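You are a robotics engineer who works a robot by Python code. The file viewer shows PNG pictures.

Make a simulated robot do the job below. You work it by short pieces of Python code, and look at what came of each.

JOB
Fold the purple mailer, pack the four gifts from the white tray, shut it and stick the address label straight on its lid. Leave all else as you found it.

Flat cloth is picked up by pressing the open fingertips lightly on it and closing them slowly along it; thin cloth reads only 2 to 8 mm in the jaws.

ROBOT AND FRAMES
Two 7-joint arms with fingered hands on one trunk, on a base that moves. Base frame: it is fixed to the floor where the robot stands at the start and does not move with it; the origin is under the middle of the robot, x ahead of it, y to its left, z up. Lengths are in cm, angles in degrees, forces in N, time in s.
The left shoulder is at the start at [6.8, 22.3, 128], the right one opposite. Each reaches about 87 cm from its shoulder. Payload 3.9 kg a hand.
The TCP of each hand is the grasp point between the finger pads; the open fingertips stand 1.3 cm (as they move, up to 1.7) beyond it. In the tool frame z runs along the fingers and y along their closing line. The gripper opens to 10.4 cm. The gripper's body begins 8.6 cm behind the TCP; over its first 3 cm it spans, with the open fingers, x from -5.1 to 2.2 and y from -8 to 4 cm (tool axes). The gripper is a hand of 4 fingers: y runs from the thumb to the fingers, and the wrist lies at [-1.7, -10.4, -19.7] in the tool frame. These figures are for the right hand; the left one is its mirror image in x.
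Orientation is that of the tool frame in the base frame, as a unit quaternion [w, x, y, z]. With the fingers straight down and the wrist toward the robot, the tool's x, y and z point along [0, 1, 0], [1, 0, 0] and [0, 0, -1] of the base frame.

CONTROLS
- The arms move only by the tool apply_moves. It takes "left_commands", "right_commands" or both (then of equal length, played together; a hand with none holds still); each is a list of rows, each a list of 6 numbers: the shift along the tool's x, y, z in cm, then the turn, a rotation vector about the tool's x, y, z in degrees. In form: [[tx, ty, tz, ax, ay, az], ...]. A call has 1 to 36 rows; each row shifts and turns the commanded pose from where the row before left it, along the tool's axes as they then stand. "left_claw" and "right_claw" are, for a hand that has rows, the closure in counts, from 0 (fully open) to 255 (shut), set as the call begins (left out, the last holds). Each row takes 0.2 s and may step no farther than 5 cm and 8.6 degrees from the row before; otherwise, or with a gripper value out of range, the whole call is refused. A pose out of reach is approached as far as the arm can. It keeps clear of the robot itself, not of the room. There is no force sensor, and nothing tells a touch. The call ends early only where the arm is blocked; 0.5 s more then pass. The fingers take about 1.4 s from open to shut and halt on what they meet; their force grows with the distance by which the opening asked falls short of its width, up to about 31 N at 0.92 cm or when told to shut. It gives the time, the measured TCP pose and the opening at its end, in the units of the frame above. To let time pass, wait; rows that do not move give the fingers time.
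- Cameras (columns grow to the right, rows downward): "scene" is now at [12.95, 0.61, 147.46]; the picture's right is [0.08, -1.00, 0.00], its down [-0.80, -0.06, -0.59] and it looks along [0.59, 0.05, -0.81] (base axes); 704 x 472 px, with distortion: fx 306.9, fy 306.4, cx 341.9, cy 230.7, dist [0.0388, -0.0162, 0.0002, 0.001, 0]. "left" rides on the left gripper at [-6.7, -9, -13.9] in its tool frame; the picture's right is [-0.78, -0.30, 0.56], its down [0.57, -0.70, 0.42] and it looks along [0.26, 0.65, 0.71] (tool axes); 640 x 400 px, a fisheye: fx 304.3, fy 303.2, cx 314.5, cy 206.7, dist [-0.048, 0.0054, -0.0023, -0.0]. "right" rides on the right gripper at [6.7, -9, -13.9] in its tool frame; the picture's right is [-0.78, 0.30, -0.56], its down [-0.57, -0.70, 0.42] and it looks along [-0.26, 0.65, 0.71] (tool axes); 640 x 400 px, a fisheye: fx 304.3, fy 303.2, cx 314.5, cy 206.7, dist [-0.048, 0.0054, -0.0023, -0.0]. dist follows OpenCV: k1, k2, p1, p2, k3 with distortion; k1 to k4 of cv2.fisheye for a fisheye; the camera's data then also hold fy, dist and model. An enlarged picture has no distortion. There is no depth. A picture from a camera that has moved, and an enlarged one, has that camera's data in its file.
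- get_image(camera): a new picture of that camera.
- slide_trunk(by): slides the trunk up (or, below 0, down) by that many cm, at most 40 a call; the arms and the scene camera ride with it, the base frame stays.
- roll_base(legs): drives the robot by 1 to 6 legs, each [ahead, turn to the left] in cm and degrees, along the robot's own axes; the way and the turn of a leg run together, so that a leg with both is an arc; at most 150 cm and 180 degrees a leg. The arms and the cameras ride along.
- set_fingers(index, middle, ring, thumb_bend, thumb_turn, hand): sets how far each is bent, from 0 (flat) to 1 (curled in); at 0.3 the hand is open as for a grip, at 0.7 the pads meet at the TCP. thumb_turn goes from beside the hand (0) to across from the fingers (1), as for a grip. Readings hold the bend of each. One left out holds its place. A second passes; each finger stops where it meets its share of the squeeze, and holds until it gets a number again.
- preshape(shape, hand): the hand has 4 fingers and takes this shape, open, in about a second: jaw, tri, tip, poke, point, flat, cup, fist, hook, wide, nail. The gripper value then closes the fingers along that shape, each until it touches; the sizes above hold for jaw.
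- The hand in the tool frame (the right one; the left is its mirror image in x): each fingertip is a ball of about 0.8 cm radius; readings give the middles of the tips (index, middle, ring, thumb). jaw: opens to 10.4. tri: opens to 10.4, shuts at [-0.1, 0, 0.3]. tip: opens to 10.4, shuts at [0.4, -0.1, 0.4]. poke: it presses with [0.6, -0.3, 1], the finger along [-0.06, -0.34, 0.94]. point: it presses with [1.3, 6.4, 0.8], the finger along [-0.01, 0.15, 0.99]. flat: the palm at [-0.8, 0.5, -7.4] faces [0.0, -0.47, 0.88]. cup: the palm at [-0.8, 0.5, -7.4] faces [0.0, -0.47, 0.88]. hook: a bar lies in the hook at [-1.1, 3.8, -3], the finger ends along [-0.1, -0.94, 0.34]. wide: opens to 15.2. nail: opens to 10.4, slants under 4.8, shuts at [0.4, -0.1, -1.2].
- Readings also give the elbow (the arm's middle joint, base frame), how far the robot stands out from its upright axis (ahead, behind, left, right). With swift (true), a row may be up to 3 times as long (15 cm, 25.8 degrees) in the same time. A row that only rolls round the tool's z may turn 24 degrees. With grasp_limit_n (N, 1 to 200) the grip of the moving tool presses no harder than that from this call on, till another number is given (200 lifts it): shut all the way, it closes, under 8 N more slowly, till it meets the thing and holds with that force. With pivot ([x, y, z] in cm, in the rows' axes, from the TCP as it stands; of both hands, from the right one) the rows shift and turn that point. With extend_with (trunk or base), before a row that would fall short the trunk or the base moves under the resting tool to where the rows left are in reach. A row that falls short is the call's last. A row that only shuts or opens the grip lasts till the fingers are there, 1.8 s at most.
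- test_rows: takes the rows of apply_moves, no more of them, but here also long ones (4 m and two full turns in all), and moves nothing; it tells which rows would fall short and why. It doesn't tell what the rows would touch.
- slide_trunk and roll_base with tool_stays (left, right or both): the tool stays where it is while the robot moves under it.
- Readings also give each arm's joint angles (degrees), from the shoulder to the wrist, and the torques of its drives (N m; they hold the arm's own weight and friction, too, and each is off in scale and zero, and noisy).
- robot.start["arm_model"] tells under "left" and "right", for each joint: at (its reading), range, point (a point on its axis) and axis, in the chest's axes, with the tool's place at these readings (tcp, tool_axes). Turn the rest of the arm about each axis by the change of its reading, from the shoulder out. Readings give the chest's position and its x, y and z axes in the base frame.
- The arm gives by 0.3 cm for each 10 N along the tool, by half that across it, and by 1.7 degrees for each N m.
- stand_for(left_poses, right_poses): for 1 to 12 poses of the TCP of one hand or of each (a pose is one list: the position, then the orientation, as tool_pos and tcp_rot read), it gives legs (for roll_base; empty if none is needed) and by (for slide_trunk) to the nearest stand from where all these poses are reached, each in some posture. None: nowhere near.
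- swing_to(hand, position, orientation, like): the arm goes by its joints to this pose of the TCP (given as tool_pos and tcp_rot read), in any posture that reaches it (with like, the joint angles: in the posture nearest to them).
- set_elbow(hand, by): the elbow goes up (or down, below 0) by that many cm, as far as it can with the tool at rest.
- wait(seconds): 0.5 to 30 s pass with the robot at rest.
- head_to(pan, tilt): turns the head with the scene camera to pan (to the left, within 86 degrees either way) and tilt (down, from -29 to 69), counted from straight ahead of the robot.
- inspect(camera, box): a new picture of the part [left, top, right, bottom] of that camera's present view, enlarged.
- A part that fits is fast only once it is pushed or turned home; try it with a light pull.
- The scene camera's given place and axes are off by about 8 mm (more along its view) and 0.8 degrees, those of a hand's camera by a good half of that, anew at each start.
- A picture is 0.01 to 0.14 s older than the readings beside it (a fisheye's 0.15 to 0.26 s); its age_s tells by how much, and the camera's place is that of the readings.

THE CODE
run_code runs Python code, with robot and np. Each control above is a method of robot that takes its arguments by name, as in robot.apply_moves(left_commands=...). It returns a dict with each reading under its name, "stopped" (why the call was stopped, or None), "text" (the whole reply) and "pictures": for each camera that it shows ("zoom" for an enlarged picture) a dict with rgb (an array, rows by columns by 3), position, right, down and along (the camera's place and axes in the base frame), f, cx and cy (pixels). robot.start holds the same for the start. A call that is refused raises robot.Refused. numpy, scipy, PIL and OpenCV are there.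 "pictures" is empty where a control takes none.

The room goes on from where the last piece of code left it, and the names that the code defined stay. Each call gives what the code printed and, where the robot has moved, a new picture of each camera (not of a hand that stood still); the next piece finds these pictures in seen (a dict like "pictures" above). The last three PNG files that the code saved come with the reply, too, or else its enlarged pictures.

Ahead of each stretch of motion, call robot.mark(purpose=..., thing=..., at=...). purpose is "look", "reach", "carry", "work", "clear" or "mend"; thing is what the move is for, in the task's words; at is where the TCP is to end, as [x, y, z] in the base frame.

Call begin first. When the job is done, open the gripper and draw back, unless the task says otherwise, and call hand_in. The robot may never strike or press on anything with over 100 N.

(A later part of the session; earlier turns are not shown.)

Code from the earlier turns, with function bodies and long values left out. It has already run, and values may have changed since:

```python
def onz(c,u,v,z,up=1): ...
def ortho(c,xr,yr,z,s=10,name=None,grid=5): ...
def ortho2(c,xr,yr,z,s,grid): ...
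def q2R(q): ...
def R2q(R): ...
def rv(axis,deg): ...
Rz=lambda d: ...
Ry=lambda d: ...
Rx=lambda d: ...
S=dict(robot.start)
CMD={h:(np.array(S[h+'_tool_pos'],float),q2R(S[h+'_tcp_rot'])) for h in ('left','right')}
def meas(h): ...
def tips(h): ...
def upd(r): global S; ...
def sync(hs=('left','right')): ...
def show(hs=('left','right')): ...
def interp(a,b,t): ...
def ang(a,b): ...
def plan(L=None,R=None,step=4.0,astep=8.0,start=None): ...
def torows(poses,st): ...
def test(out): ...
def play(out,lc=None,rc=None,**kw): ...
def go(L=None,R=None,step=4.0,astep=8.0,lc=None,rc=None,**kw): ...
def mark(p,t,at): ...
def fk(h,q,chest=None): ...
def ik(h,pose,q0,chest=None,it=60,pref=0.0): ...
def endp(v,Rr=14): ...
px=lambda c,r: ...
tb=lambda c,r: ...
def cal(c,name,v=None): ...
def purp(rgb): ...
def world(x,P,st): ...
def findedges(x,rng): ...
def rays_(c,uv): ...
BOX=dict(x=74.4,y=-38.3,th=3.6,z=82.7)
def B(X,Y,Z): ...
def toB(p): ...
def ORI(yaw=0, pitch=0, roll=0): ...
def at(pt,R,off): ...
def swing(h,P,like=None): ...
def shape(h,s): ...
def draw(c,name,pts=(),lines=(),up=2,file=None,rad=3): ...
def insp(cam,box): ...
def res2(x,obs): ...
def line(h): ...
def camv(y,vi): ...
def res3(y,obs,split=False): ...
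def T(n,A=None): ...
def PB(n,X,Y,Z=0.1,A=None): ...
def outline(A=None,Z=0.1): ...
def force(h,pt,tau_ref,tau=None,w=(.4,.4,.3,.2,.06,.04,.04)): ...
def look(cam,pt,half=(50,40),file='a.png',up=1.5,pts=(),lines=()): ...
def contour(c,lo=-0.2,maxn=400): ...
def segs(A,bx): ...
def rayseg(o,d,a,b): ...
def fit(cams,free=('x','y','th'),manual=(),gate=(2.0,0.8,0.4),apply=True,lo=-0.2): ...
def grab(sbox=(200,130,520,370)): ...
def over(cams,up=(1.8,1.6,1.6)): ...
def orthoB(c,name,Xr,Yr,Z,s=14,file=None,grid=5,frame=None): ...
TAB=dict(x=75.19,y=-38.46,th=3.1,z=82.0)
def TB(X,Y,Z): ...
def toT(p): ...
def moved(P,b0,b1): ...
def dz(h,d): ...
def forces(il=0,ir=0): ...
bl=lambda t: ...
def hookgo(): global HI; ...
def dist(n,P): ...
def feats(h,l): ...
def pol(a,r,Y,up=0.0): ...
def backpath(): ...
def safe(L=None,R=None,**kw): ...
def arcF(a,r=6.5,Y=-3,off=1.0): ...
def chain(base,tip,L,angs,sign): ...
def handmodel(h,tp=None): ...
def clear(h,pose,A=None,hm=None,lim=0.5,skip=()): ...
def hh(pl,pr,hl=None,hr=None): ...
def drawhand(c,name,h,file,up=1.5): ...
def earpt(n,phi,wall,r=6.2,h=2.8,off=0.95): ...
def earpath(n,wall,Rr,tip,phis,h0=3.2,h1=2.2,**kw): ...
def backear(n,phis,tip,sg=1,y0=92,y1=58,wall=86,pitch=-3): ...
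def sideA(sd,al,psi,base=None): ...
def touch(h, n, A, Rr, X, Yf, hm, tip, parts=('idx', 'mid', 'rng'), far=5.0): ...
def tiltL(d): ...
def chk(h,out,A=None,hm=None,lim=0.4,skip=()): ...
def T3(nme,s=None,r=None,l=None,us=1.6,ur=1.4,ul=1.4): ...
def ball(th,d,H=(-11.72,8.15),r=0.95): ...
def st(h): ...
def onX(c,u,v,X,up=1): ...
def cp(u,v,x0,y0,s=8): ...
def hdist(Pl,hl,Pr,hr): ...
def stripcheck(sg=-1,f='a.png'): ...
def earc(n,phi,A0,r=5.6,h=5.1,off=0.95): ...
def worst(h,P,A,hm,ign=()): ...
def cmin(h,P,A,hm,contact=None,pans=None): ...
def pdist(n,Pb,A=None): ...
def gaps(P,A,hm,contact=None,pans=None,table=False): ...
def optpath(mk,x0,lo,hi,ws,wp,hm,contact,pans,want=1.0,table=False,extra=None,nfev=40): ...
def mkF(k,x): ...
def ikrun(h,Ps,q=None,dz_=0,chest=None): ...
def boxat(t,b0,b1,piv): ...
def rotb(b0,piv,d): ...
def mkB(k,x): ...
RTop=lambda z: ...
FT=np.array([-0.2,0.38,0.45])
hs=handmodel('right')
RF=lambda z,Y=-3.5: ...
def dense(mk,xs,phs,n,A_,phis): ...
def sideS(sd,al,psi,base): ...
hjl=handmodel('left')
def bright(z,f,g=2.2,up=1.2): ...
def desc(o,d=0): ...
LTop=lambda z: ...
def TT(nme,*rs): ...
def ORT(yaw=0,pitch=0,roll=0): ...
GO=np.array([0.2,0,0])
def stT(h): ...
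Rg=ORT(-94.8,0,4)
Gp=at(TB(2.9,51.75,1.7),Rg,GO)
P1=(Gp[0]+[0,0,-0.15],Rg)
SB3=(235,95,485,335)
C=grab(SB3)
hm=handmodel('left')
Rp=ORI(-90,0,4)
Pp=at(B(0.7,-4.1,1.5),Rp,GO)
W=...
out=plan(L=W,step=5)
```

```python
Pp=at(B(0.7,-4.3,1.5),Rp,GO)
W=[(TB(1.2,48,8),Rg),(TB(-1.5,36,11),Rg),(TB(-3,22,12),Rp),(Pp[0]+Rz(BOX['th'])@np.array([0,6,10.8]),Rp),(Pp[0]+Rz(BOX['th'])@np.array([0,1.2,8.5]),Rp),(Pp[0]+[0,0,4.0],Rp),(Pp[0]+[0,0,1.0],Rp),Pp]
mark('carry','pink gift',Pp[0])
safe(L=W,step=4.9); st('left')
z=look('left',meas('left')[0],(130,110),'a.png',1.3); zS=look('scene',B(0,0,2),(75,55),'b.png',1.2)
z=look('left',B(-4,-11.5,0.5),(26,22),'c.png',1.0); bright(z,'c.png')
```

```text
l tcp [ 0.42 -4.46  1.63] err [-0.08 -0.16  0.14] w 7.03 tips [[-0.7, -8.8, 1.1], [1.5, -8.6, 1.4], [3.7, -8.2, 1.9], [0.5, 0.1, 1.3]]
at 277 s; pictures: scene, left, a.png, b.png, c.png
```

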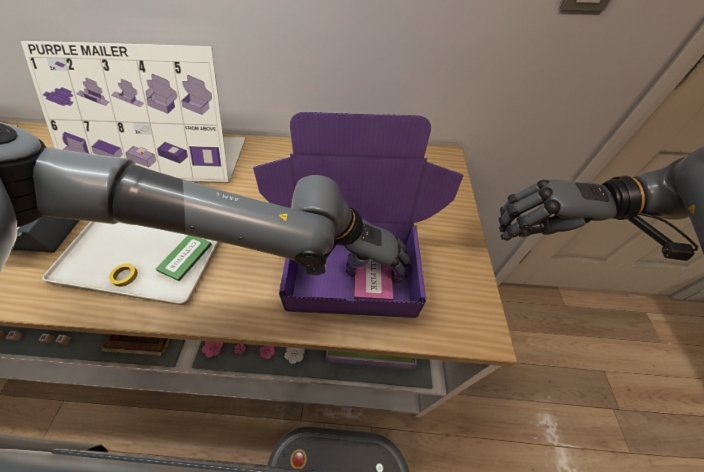

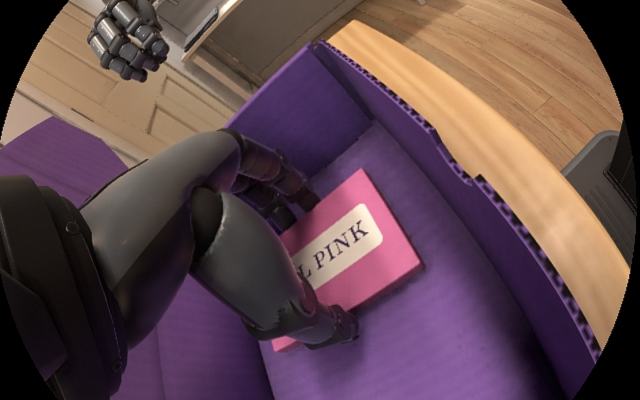

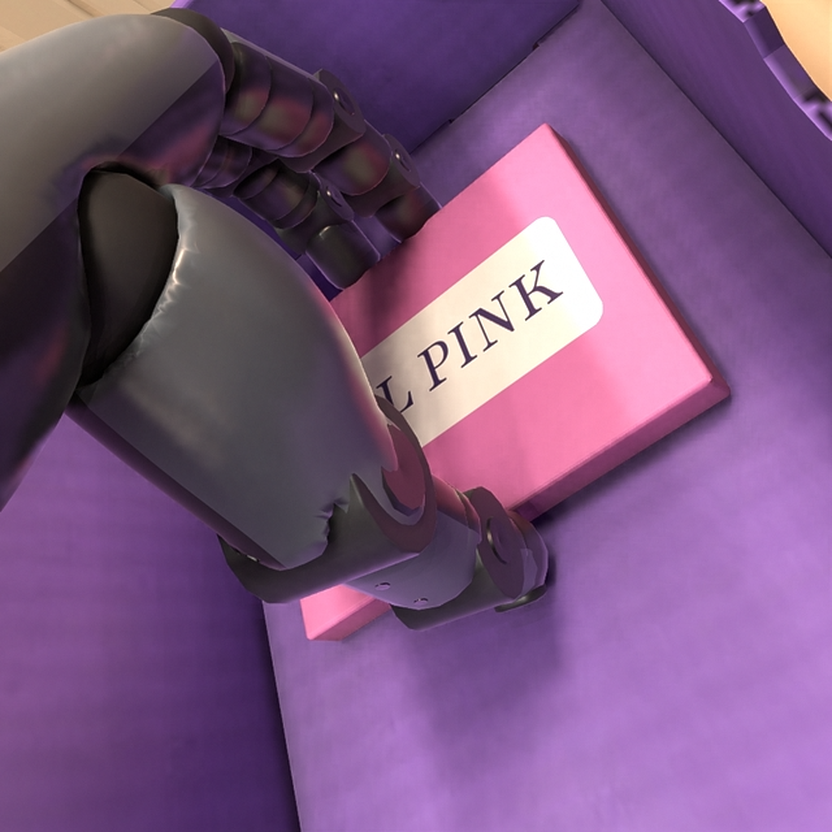

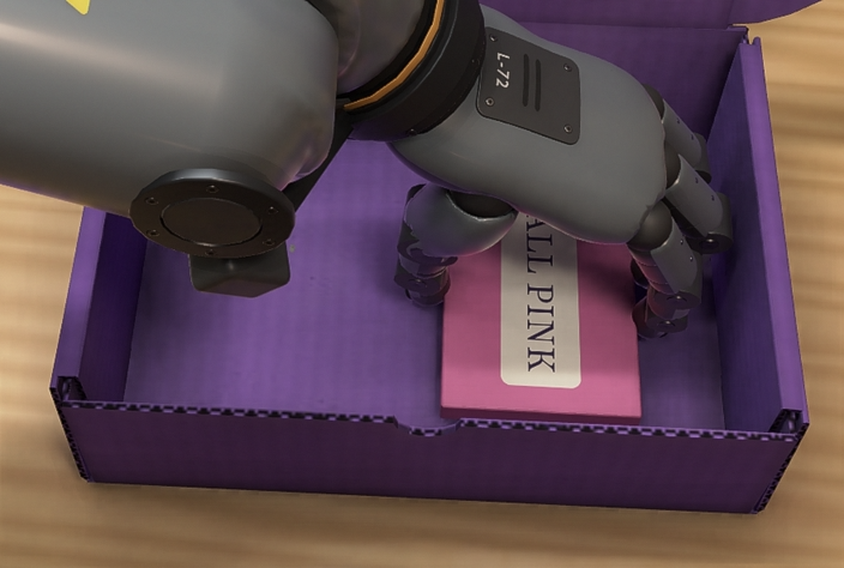

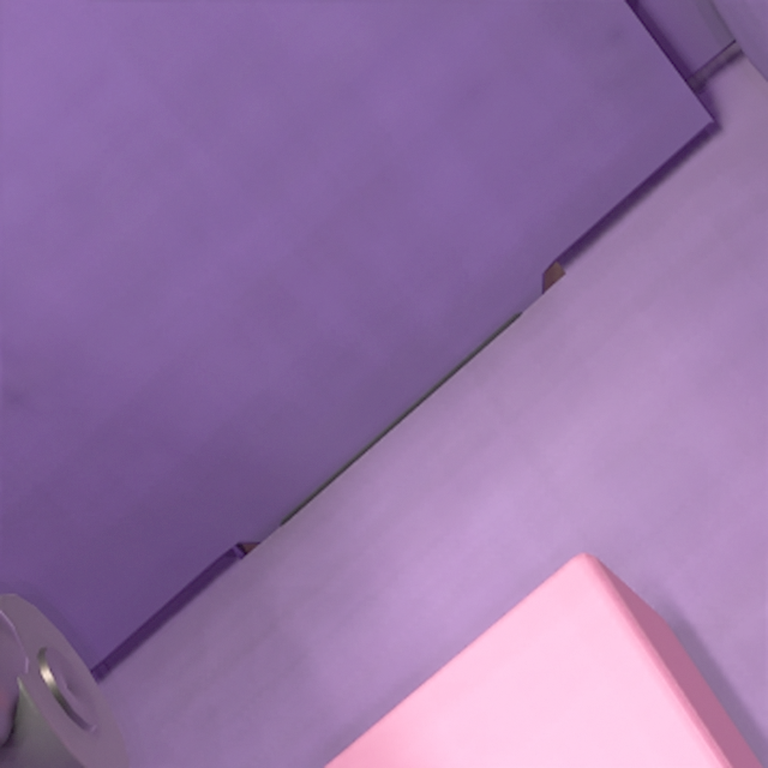

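```python
mark('clear','pink gift',Pp[0]+[0,0,9])
safe(L=[Pp,Pp],lc=48); st('left')
Rgr=ORT(-110,0,4); GOg=np.array([2.5,0.3,0]); Gg=at(TB(-1.7,36.45,1.6),Rgr,GOg)
WL=[(Pp[0]+[0,0,4.5],Rp),(Pp[0]+Rz(BOX['th'])@np.array([-0.5,2.5,8.7]),Rp),(Pp[0]+Rz(BOX['th'])@np.array([-1.5,10,10]),ORI(-93,0,4)),(TB(-4.8,19,11.3),ORT(-101,0,4)),(TB(-4.3,31,9),ORT(-107,0,4)),(Gg[0]+[0,0,4.2],Rgr)]
RTop2=lambda z: at(B(-0.5,-11.5,z),ORI(90,0),[-1.1,0.38,0.42])
WR=[None,None,interp(CMD['right'],RTop2(11.5),0.25),interp(CMD['right'],RTop2(11.8),0.65),RTop2(11.2),RTop2(9.7)]
out=plan(L=WL,R=WR,step=4.9); hm=handmodel('left'); chk('left',out,None,hm,0.6,skip=('floor',)); chk('right',out,None,hs,0.5); print(min(hh(a,b,hm,hs)[0] for a,b in zip(out['left'],out['right'])),len(out['left']))
mark('reach','green gift (left hand); top of the right wall (right hand)',Gg[0])
safe(L=WL[:2],step=4.9); safe(L=WL[2:],R=WR[2:],step=4.9,lc=84); stT('left'); st('right'); print(S['left_fingertips'],S['left_joint angles'])
zL=look('left',TB(-2,35,1),(100,85),'a.png',1.4); zS=look('scene',TB(-2,36,1),(55,45),'b.png',1.3); look('scene',B(0,0,2),(75,55),'c.png',1.2);
```

```text
l tcp [ 0.39 -4.48  1.46] err [-0.11 -0.18 -0.03] w 8.32 tips [[-0.7, -9.5, 1.0], [1.5, -9.6, 1.3], [3.8, -9.5, 1.7], [0.4, 0.6, 1.1]]
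14.9 13
l tcpT [-4.05 37.48  5.35] err [-0.11 -0.1  -0.28] w 6.82 tips [[-6.4, 33.9, 4.9], [-4.5, 33.0, 5.0], [-2.3, 32.3, 5.6], [-2.6, 41.6, 5.1]] t 283.1
r tcp [ -1.47 -11.82  10.01] err [ 0.13  0.06 -0.11] w 0.01 tips [[-2.2, -11.3, 9.5], [-0.4, -11.3, 9.6], [1.5, -11.4, 9.9], [-1.3, -11.9, 10.0]]
[[-1.03, 4.15, 0.36], [1.07, 4.33, 0.43], [3.38, 4.29, 0.05], [-0.05, -4.32, 0.28]] [61.5, 93.5, -82.5, 101.9, 137.1, -66.4, -108.2]
at 285 s; pictures: scene, right, left, a.png, b.png, c.png
```

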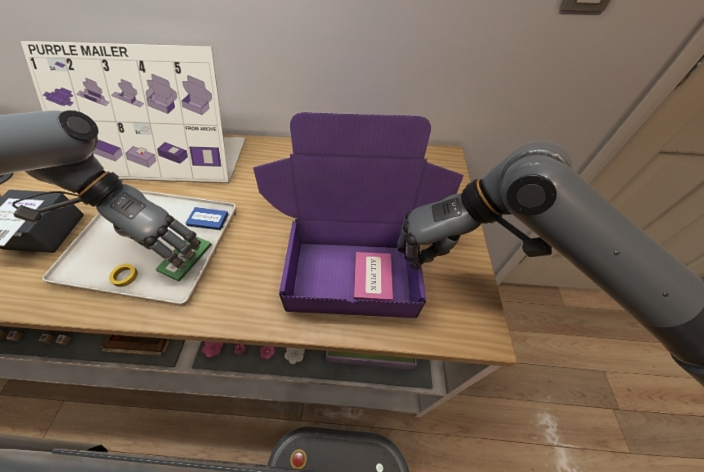

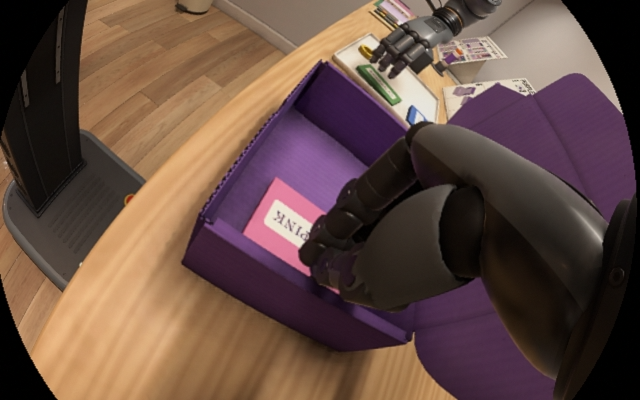

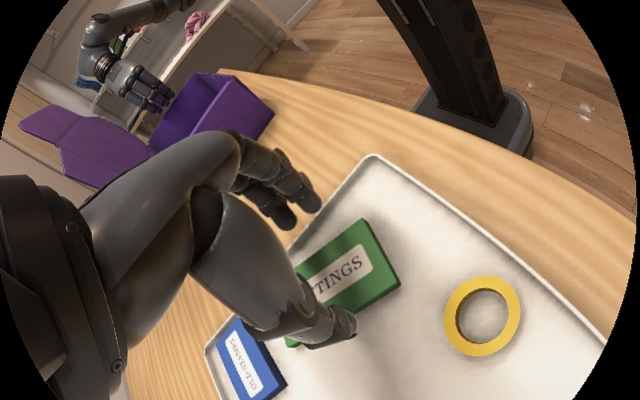

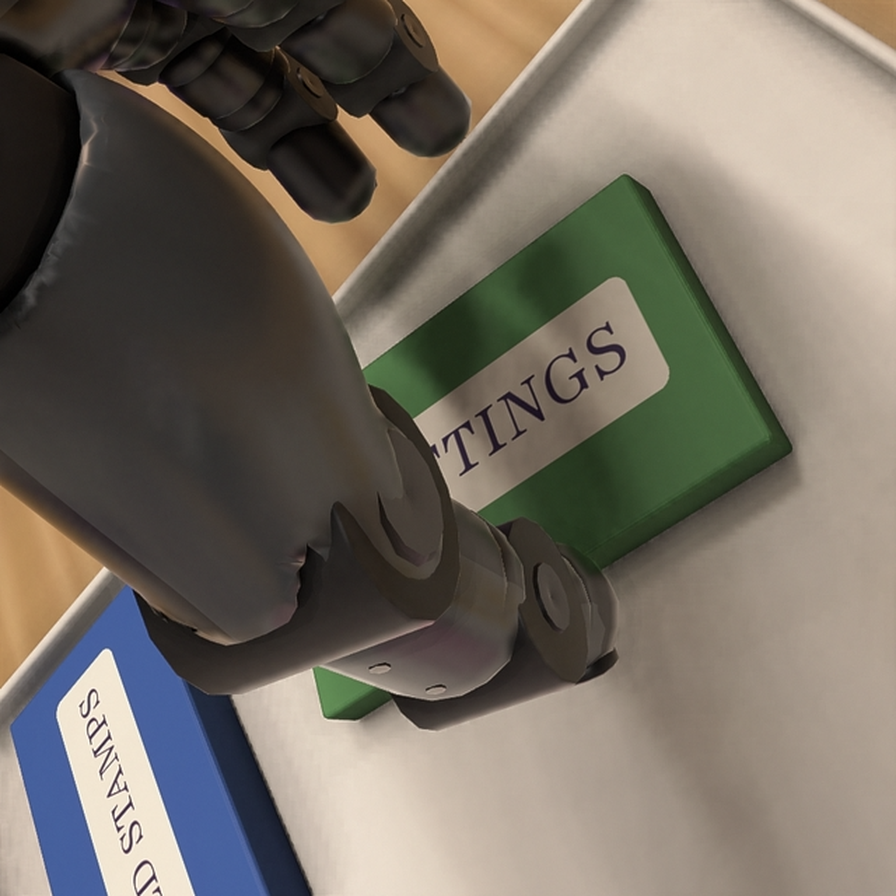

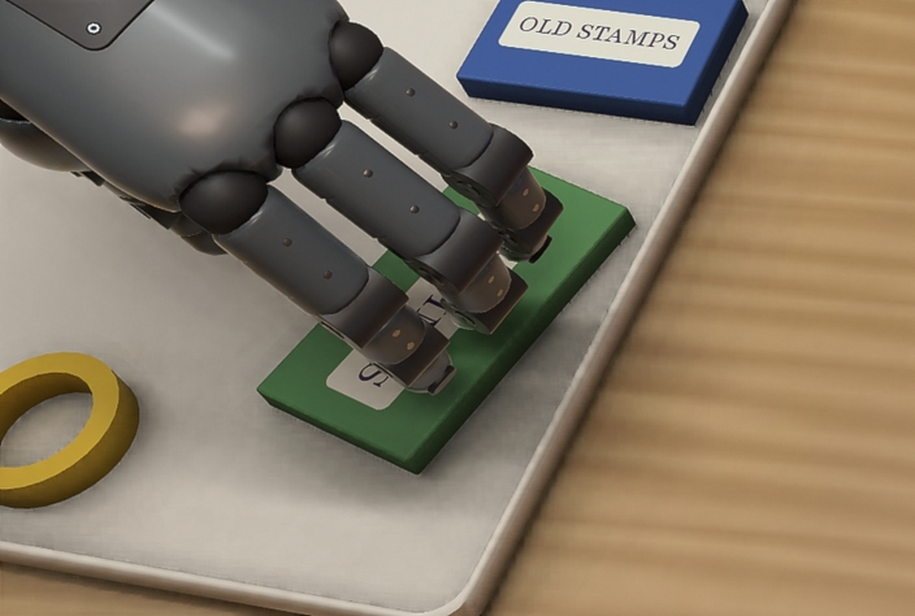

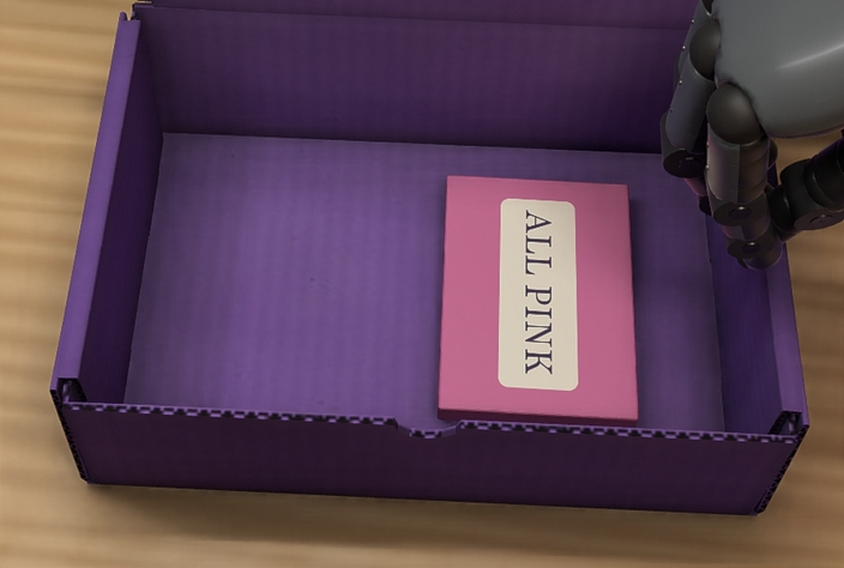

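```python
czL=cal(zL,'left'); czS=cal(zS,'scene')
TT('green FR',(czL,624,175,1.4),(czS,408,459,1.3)); TT('green FL',(czL,769,440,1.4),(czS,257,389,1.3)); TT('green FL bot',(czL,791,451,1.4),(czS,271,405,1.3)); TT('blue FL',(czL,262,895,1.4),(czS,457,73,1.3))
for nme,u,v in[('FR',624,175),('FL',769,440),('BL',327,714),('R edge',368,372)]: print(nme,np.round(toT(onz(czL,u,v,83.25,1.4)),2))
for nme,u,v in[('rim inner top',400,257),('rim inner top',560,55),('rim inner top',335,330)]: print(nme,np.round(toT(onz(czL,u,v,83.5,1.4)),2))
zr=look('right',B(-5,-11.8,8),(60,55),'a.png',1.2,lines=outline(),pts=[B(-2.2,-11.6,8.15),B(-7.58,-11.6,8.15)])
```

```text
green FR [-7.49 35.33  1.43] [0.11, 0.11]
green FL [-5.59 40.65  1.51] [0.08, 0.08]
green FL bot [-5.6  40.64  0.6 ] [0.06, 0.06]
blue FL [ 5.97 38.79  2.13] [0.21, 0.21]
FR [-7.6  35.25  1.25]
FL [-5.64 40.57  1.25]
BL [ 3.5  37.17  1.25]
R edge [-1.24 33.03  1.25]
rim inner top [-3.46 32.07  1.5 ]
rim inner top [-8.78 32.33  1.5 ]
rim inner top [-1.35 31.81  1.5 ]
at 287 s; pictures: a.png
```

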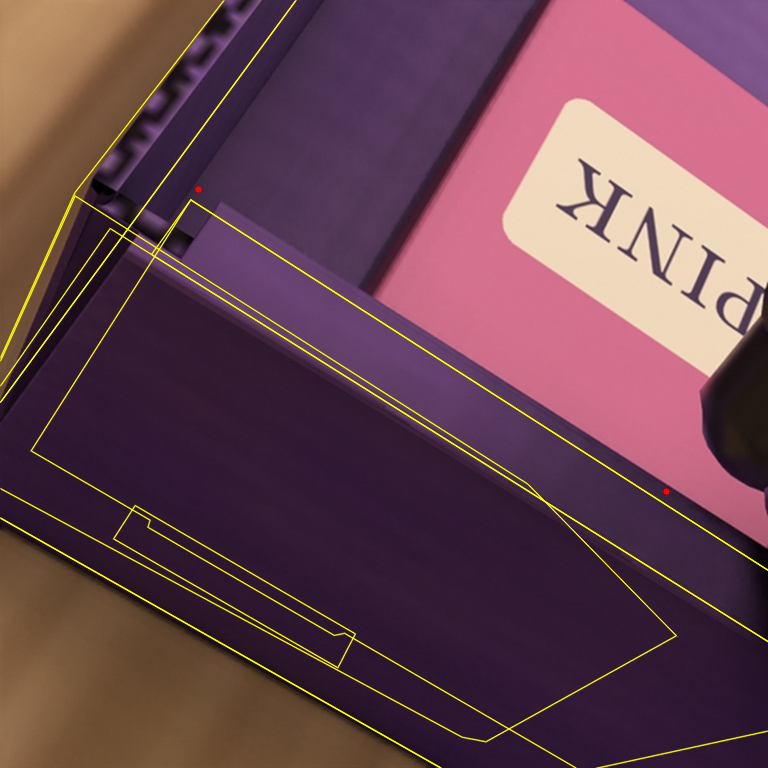

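```python
z1=look('left',TB(-6,33,1),(40,35),'a.png',1.3); z2=look('scene',TB(-5,33,1),(22,18),'b.png',1.3); z3=look('right',TB(-5,33,1),(25,22),'c.png',1.0)
orthoB(z1,'left',(-13,0),(29,38),1.4,s=70,file='c.png',grid=1,frame=TAB); orthoB(z2,'scene',(-13,0),(29,38),1.4,s=70,file='b.png',grid=1,frame=TAB); import os; os.remove('a.png')
```

```text
at 291 s; pictures: c.png, b.png
```

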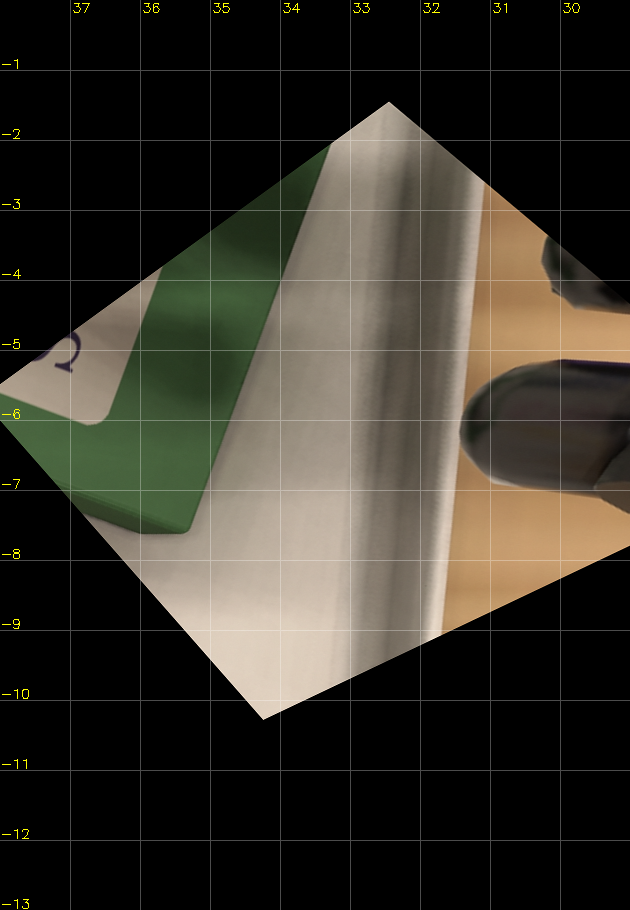

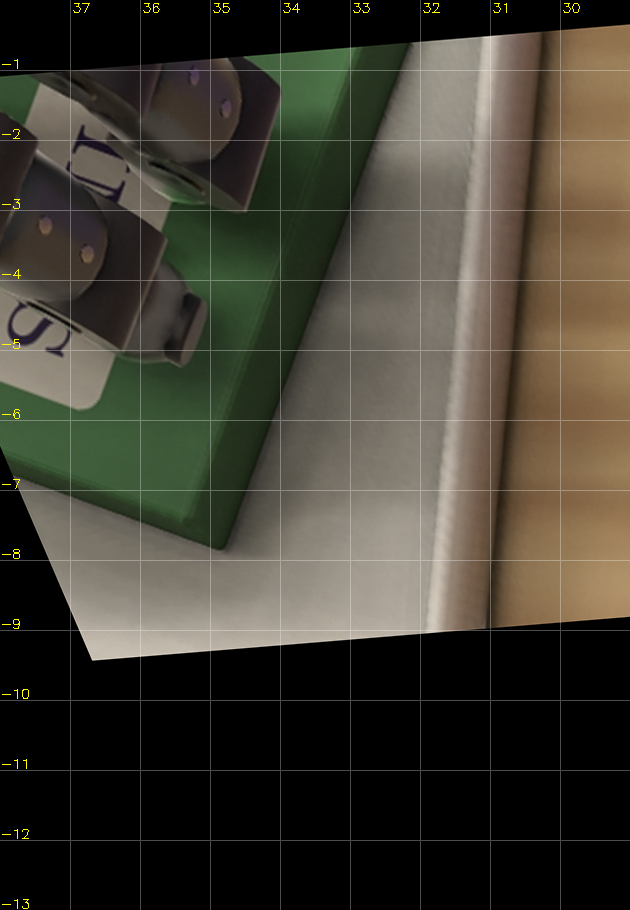

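```python
c_=toT(CMD['left'][0]); Gg=(TB(c_[0]-0.47-0.08+0.05,c_[1]+0.17-0.23+0.05,1.7),Rgr)
RTop2=lambda z: at(B(-0.5,-11.85,z),ORI(90,0),[-1.1,0.38,0.42])
za=look('scene',B(-7.7,-12,8),(8,8),'a.png',1.0); bright(za,'a.png')
mark('work','top of the right wall (right hand); green gift (left hand)',RTop2(7.6)[0])
safe(L=[(Gg[0]+[0,0,1.9],Rgr),(Gg[0]+[0,0,0.7],Rgr),(Gg[0]+[0,0,0.2],Rgr),Gg],R=[RTop2(9.4),RTop2(8.8),RTop2(8.2),RTop2(7.55)]); stT('left'); st('right')
zb=look('scene',B(-7.7,-12,8),(8,8),'b.png',1.0); bright(zb,'b.png')
zL=look('left',TB(-4,36,1),(100,85),'c.png',1.2)
```

```text
l tcpT [-4.69 37.42  1.63] err [-0.25 -0.16 -0.07] w 6.83 tips [[-7.1, 33.9, 1.2], [-5.2, 33.0, 1.3], [-3.0, 32.2, 1.9], [-3.2, 41.5, 1.3]] t 294.3
r tcp [ -1.48 -11.84   9.14] err [0.12 0.39 1.17] w 0.01 tips [[-2.2, -11.3, 8.6], [-0.3, -11.4, 8.9], [1.5, -11.4, 9.1], [-1.4, -11.8, 9.0]]
at 294 s; pictures: scene, right, left, a.png, b.png, c.png
```

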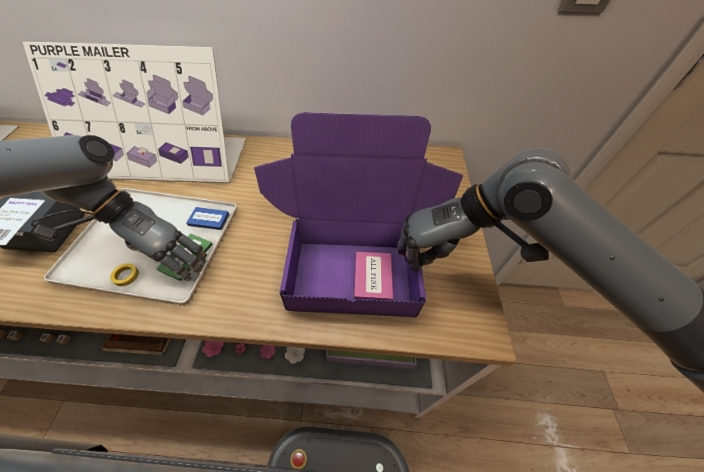

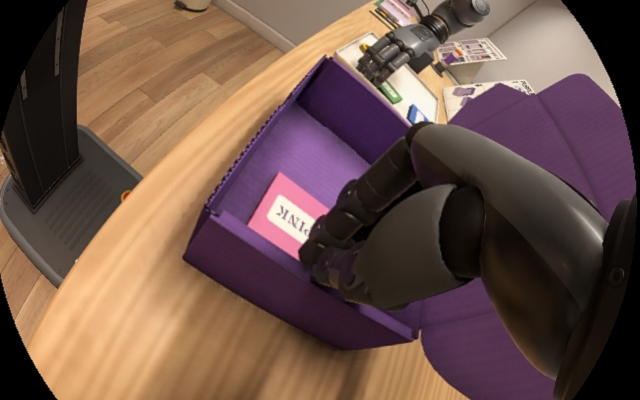

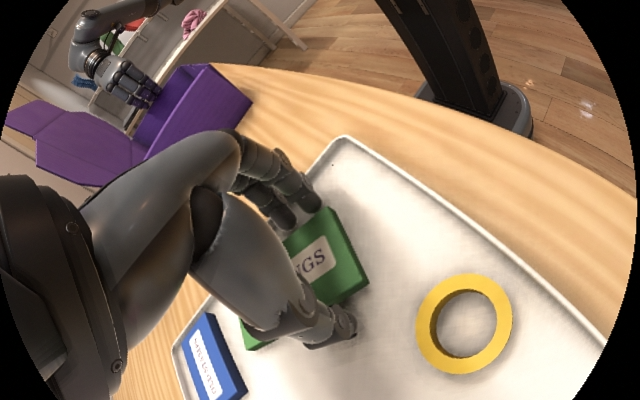

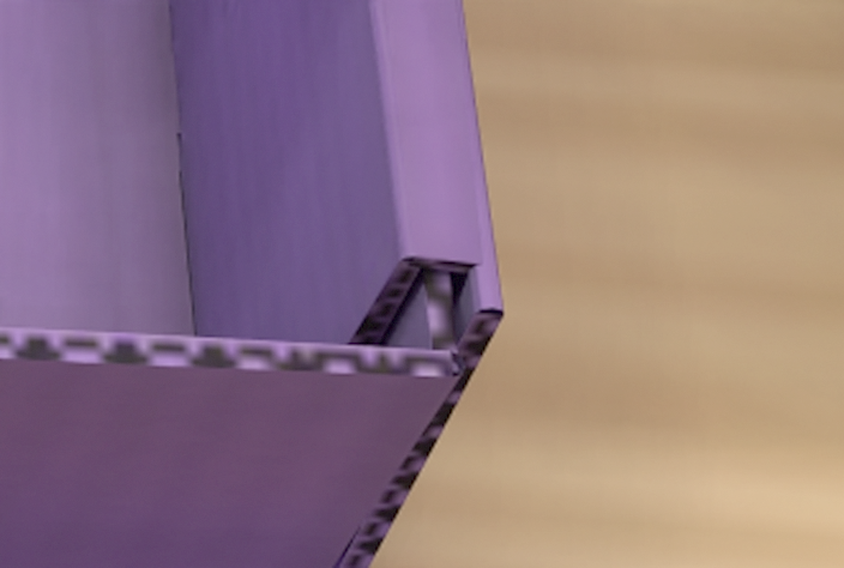

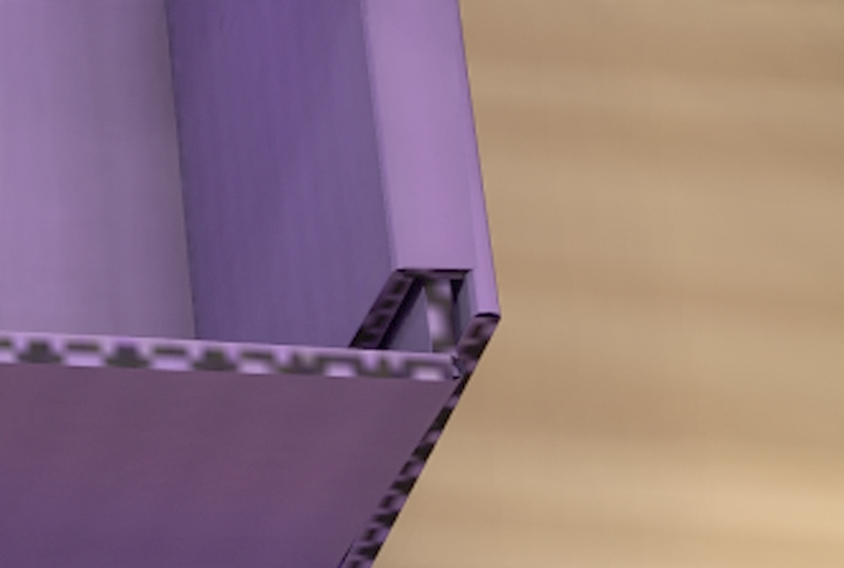

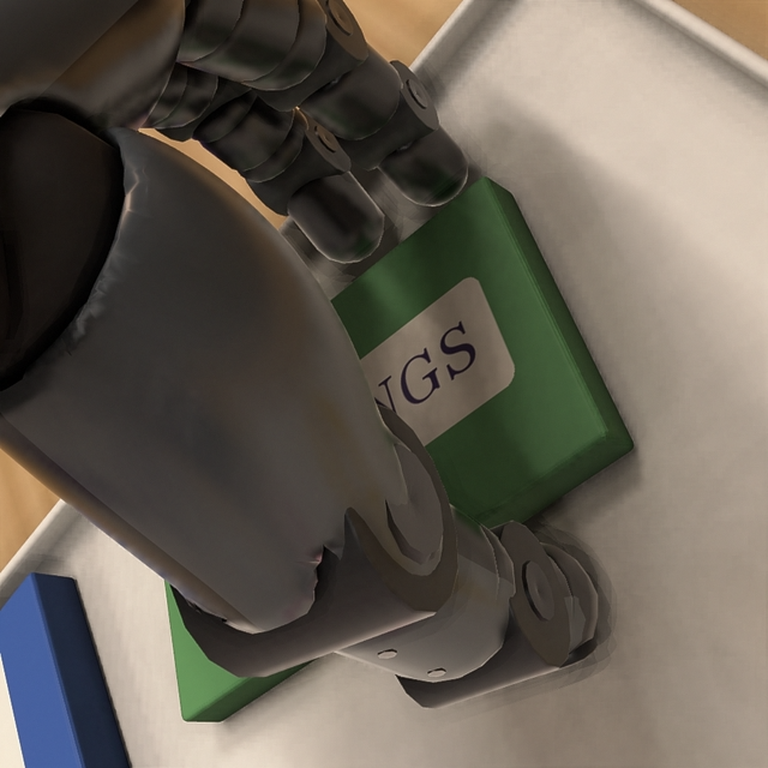

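```python
P1=(Gg[0]+[0,0,-0.12],Rgr)
safe(L=[P1]*4,lc=255,grasp_limit_n=12); stT('left'); print(S['left_bend'])
mark('carry','green gift',B(-2.3,4.8,1.5))
Rpark=at(B(7,-25,17),ORI(90,35),FT); R_a=(CMD['right'][0]+[0,0,3.2],CMD['right'][1])
safe(L=[(P1[0]+[0,0,0.8],Rgr),(P1[0]+[0,0,2.6],Rgr)],R=[(CMD['right'][0]+[0,0,1.4],CMD['right'][1]),R_a]); stT('left')
zb=look('scene',B(-7.7,-12,8),(8,8),'c.png',1.0); bright(zb,'c.png')
z=look('left',meas('left')[0],(130,110),'a.png',1.2); zS=look('scene',meas('left')[0],(45,35),'b.png',1.2)
```

```text
l tcpT [-4.56 37.4   1.66] err [-0.12 -0.17  0.08] w 5.56 tips [[-6.6, 34.4, 1.2], [-4.7, 33.6, 1.4], [-2.7, 33.4, 2.0], [-3.3, 41.0, 1.4]] t 295.6
[0.49, 0.49, 0.52, 0.49, 0.99]
l tcpT [-4.52 37.55  4.04] err [-0.08 -0.03 -0.14] w 5.11 tips [[-6.7, 34.6, 3.6], [-4.6, 34.0, 3.8], [-2.5, 33.8, 4.3], [-3.2, 40.7, 3.8]] t 296.7
at 298 s; pictures: scene, right, left, c.png, a.png, b.png
```

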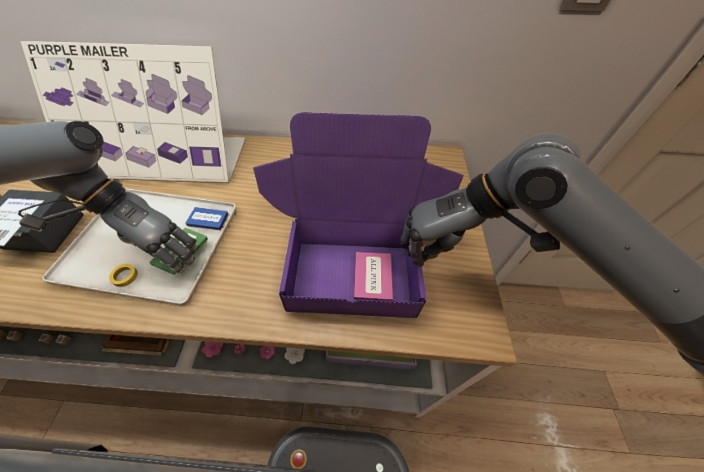

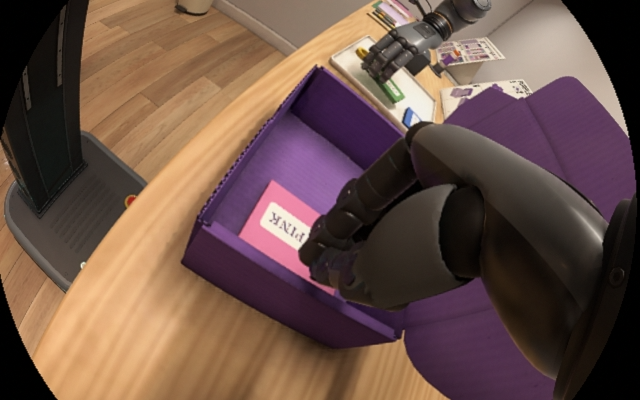

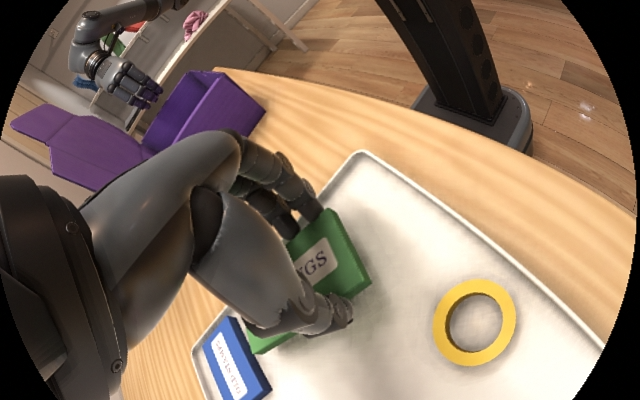

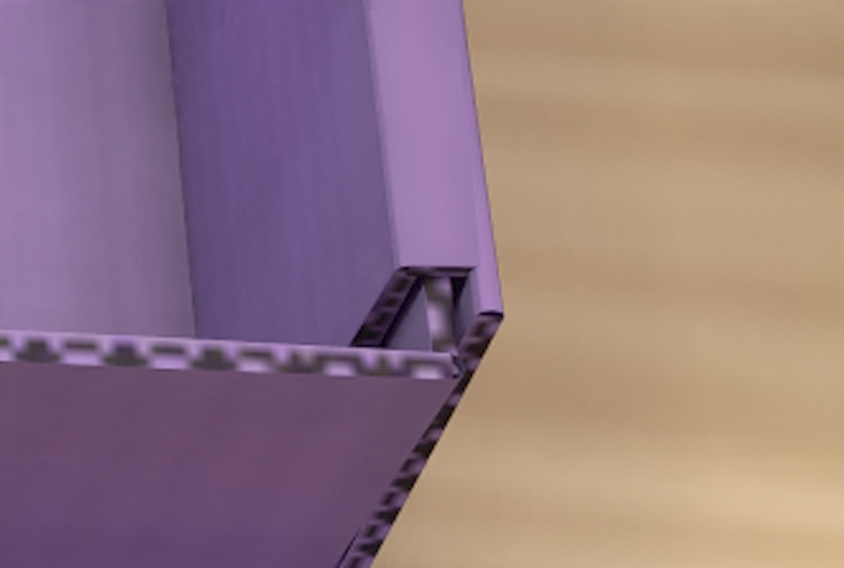

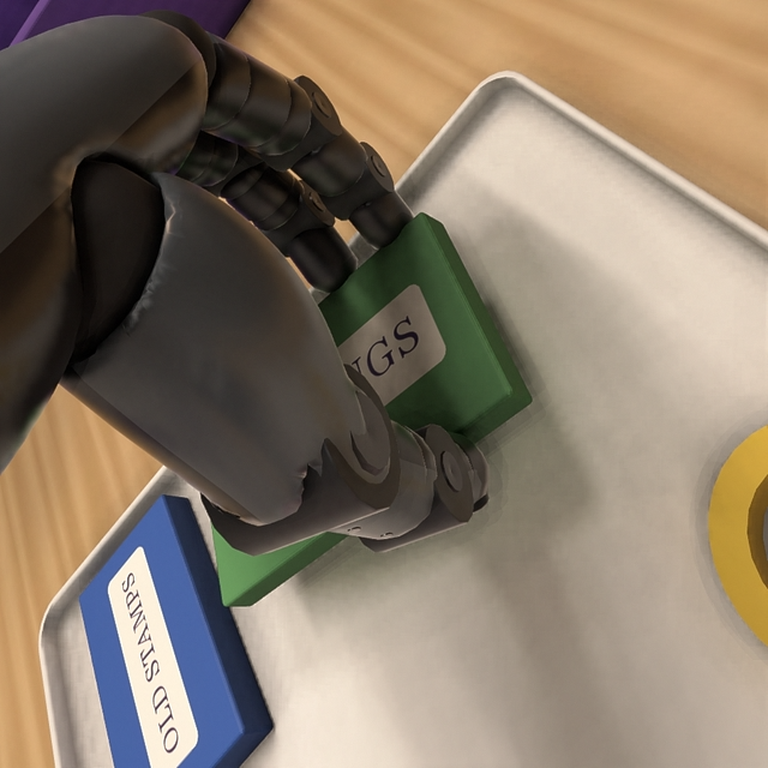

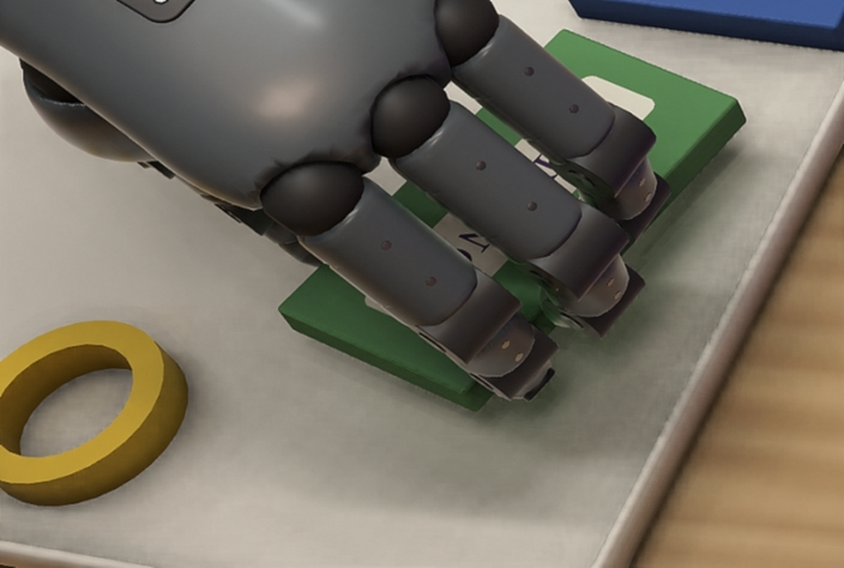

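```python
czL=cal(z,'left'); czS=cal(zS,'scene')
a=TT('FL',(czL,515,398,1.2),(czS,278,308,1.2)); b=TT('BL',(czL,224,600,1.2),(czS,562,30,1.2))
p,R=meas('left'); print((a-p)@R,(b-p)@R)
```

```text
FL [-5.51 40.87  3.83] [0.21, 0.21]
BL [ 3.65 37.5   3.33] [0.27, 0.27]
[-2.09 -2.78  0.05] [ 7.6  -2.78  1.26]
at 298 s; pictures: none, as the robot has not moved
```

```python
hm=handmodel('left')
Rp=ORI(-90,0,5); Pp=(B(-2.1,4.7,1.5),Rp)
W=[(TB(-5,33,8.5),ORT(-107,0,4)),(TB(-5.6,25,11.6),ORT(-100,0,5)),(B(-2.1,15,12),ORI(-93,0,5)),(B(-2.1,7.5,11.5),Rp),(B(-2.1,4.8,8.5),Rp),(B(-2.1,4.7,4.5),Rp),(B(-2.1,4.7,2.4),Rp),Pp]
WR=[interp(R_a,Rpark,t) for t in(0.2,0.5,0.8,1)]
WR[0]=(WR[0][0]+Rz(BOX['th'])@np.array([-1.5,-1,0.5]),WR[0][1]); WR[1]=(WR[1][0]+Rz(BOX['th'])@np.array([-2.5,-2,0.5]),WR[1][1]); WR[2]=(WR[2][0]+Rz(BOX['th'])@np.array([-1.2,-1,0]),WR[2][1])
out=plan(L=W,R=WR,step=4.9); chk('left',out,None,hm,0.7,skip=('floor',)); chk('right',out,None,hs,0.7); print(len(out['left']))
mark('carry','green gift',Pp[0])
safe(L=W,R=WR,step=4.9); st('left')
z=look('left',meas('left')[0],(130,110),'a.png',1.2); zS=look('scene',B(0,0,2),(75,55),'b.png',1.2)
```

```text
l 11 {'table:idx3': 0.2, 'table:mid3': 0.4, 'table:th2': 0.2}
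12
l tcp [-2.14  4.41  1.55] err [-0.04 -0.29  0.05] w 5.13 tips [[-3.1, 0.9, 1.1], [-1.0, 1.0, 1.4], [1.0, 1.7, 1.9], [-2.3, 7.9, 1.3]]
at 302 s; pictures: scene, right, left, a.png, b.png
```

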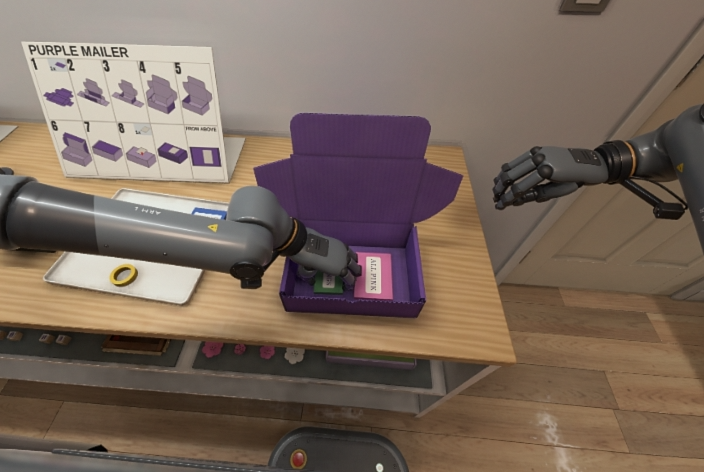

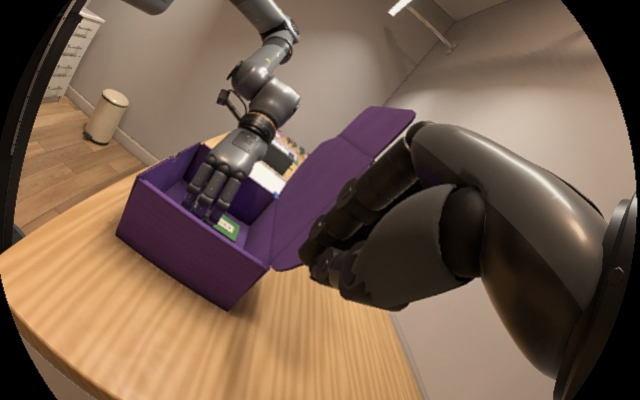

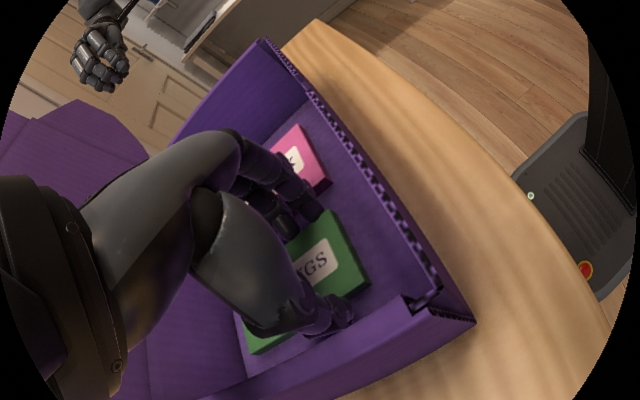

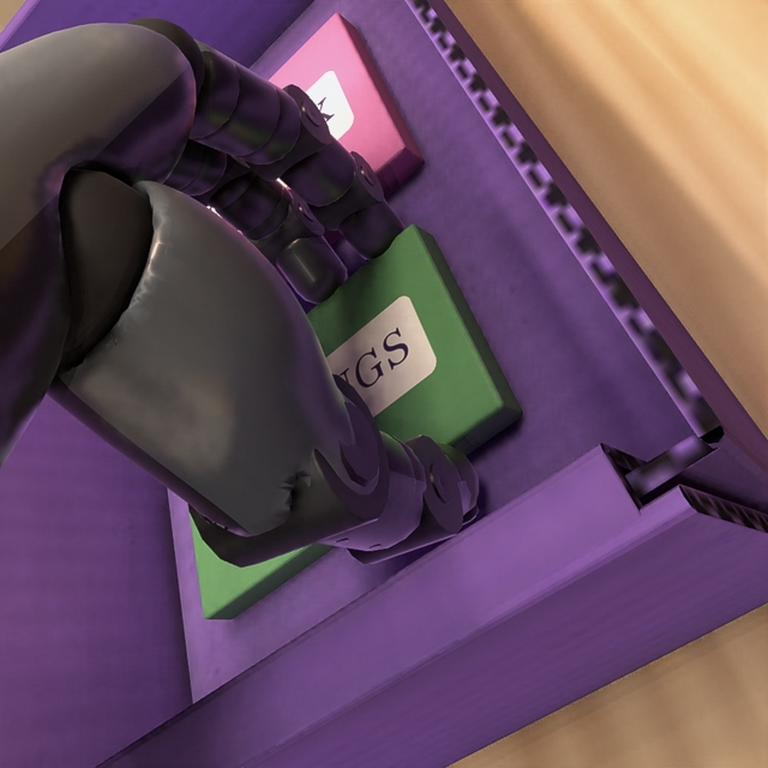

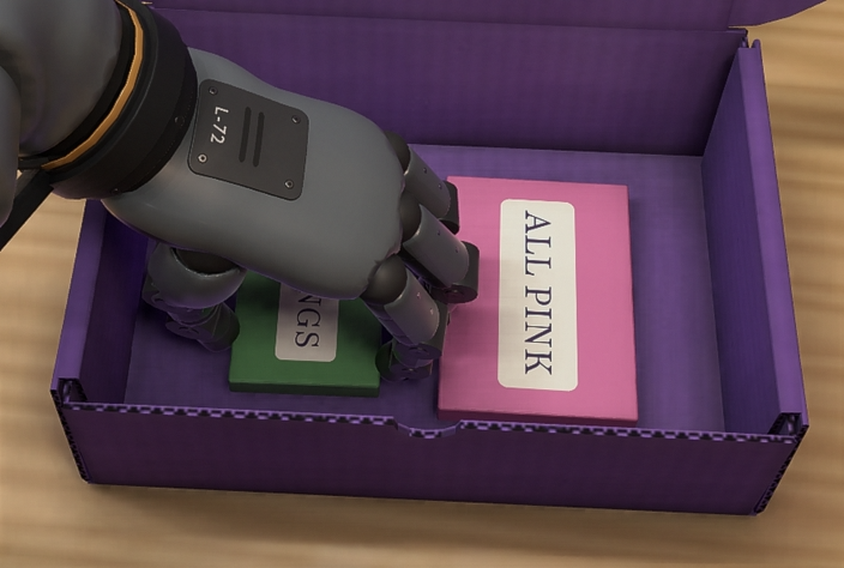

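```python
mark('clear','green gift',Pp[0]+[0,0,9])
P_=(B(-2.1,4.85,1.55),Rp)
safe(L=[P_,P_],lc=92); st('left')
Rb=ORT(-3.5,0,2); Gb=(TB(8.35,34.6,1.7),Rb)
W=[(B(-2.1,4.9,6),Rp),(B(-2.3,5.8,10.3),ORI(-87,0,4)),(B(-2.8,13,11.6),ORI(-72,0,4)),(TB(-4.5,22,11.5),ORT(-52,0,3)),(TB(1,30.5,10),ORT(-28,0,3)),(TB(6.5,34,7.5),ORT(-10,0,2)),(Gb[0]+[0,0,3.6],Rb)]
out=plan(L=W,step=4.9,astep=8.5); hm=handmodel('left'); chk('left',out,None,hm,0.7,skip=('floor',)); print(len(out['left']),ikrun('left',W)[-1])
mark('reach','blue gift',Gb[0])
safe(L=W,step=4.9,astep=8.5); stT('left'); print(S['left_joint angles'],S['left_fingertips'])
zL=look('left',TB(8.5,35,1.5),(100,85),'a.png',1.3); zS=look('scene',TB(8.5,35,1.5),(40,32),'b.png',1.3); look('scene',B(0,0,2),(75,55),'c.png',1.0);
```

```text
l tcp [-2.1   4.61  1.58] err [ 0.   -0.24  0.03] w 5.77 tips [[-3.0, 0.9, 1.1], [-1.0, 0.9, 1.4], [1.1, 1.4, 1.9], [-2.0, 8.5, 1.2]]
14 ([55, 90, -87, 116, 37, -34, 69], 0.0, 28, 42)
l tcpT [ 8.26 34.41  5.19] err [-0.09 -0.19 -0.11] w 6.61 tips [[12.3, 33.1, 4.8], [12.4, 35.2, 4.8], [12.5, 37.5, 5.3], [4.1, 34.7, 4.8]] t 307.7
[10.9, 70.3, -29.3, 114.9, 39.3, -53.5, 42.4] [[-1.05, 4.14, 0.37], [1.09, 4.07, 0.44], [3.33, 4.05, 0.03], [-0.03, -4.2, 0.33]]
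at 309 s; pictures: scene, left, a.png, b.png, c.png
```

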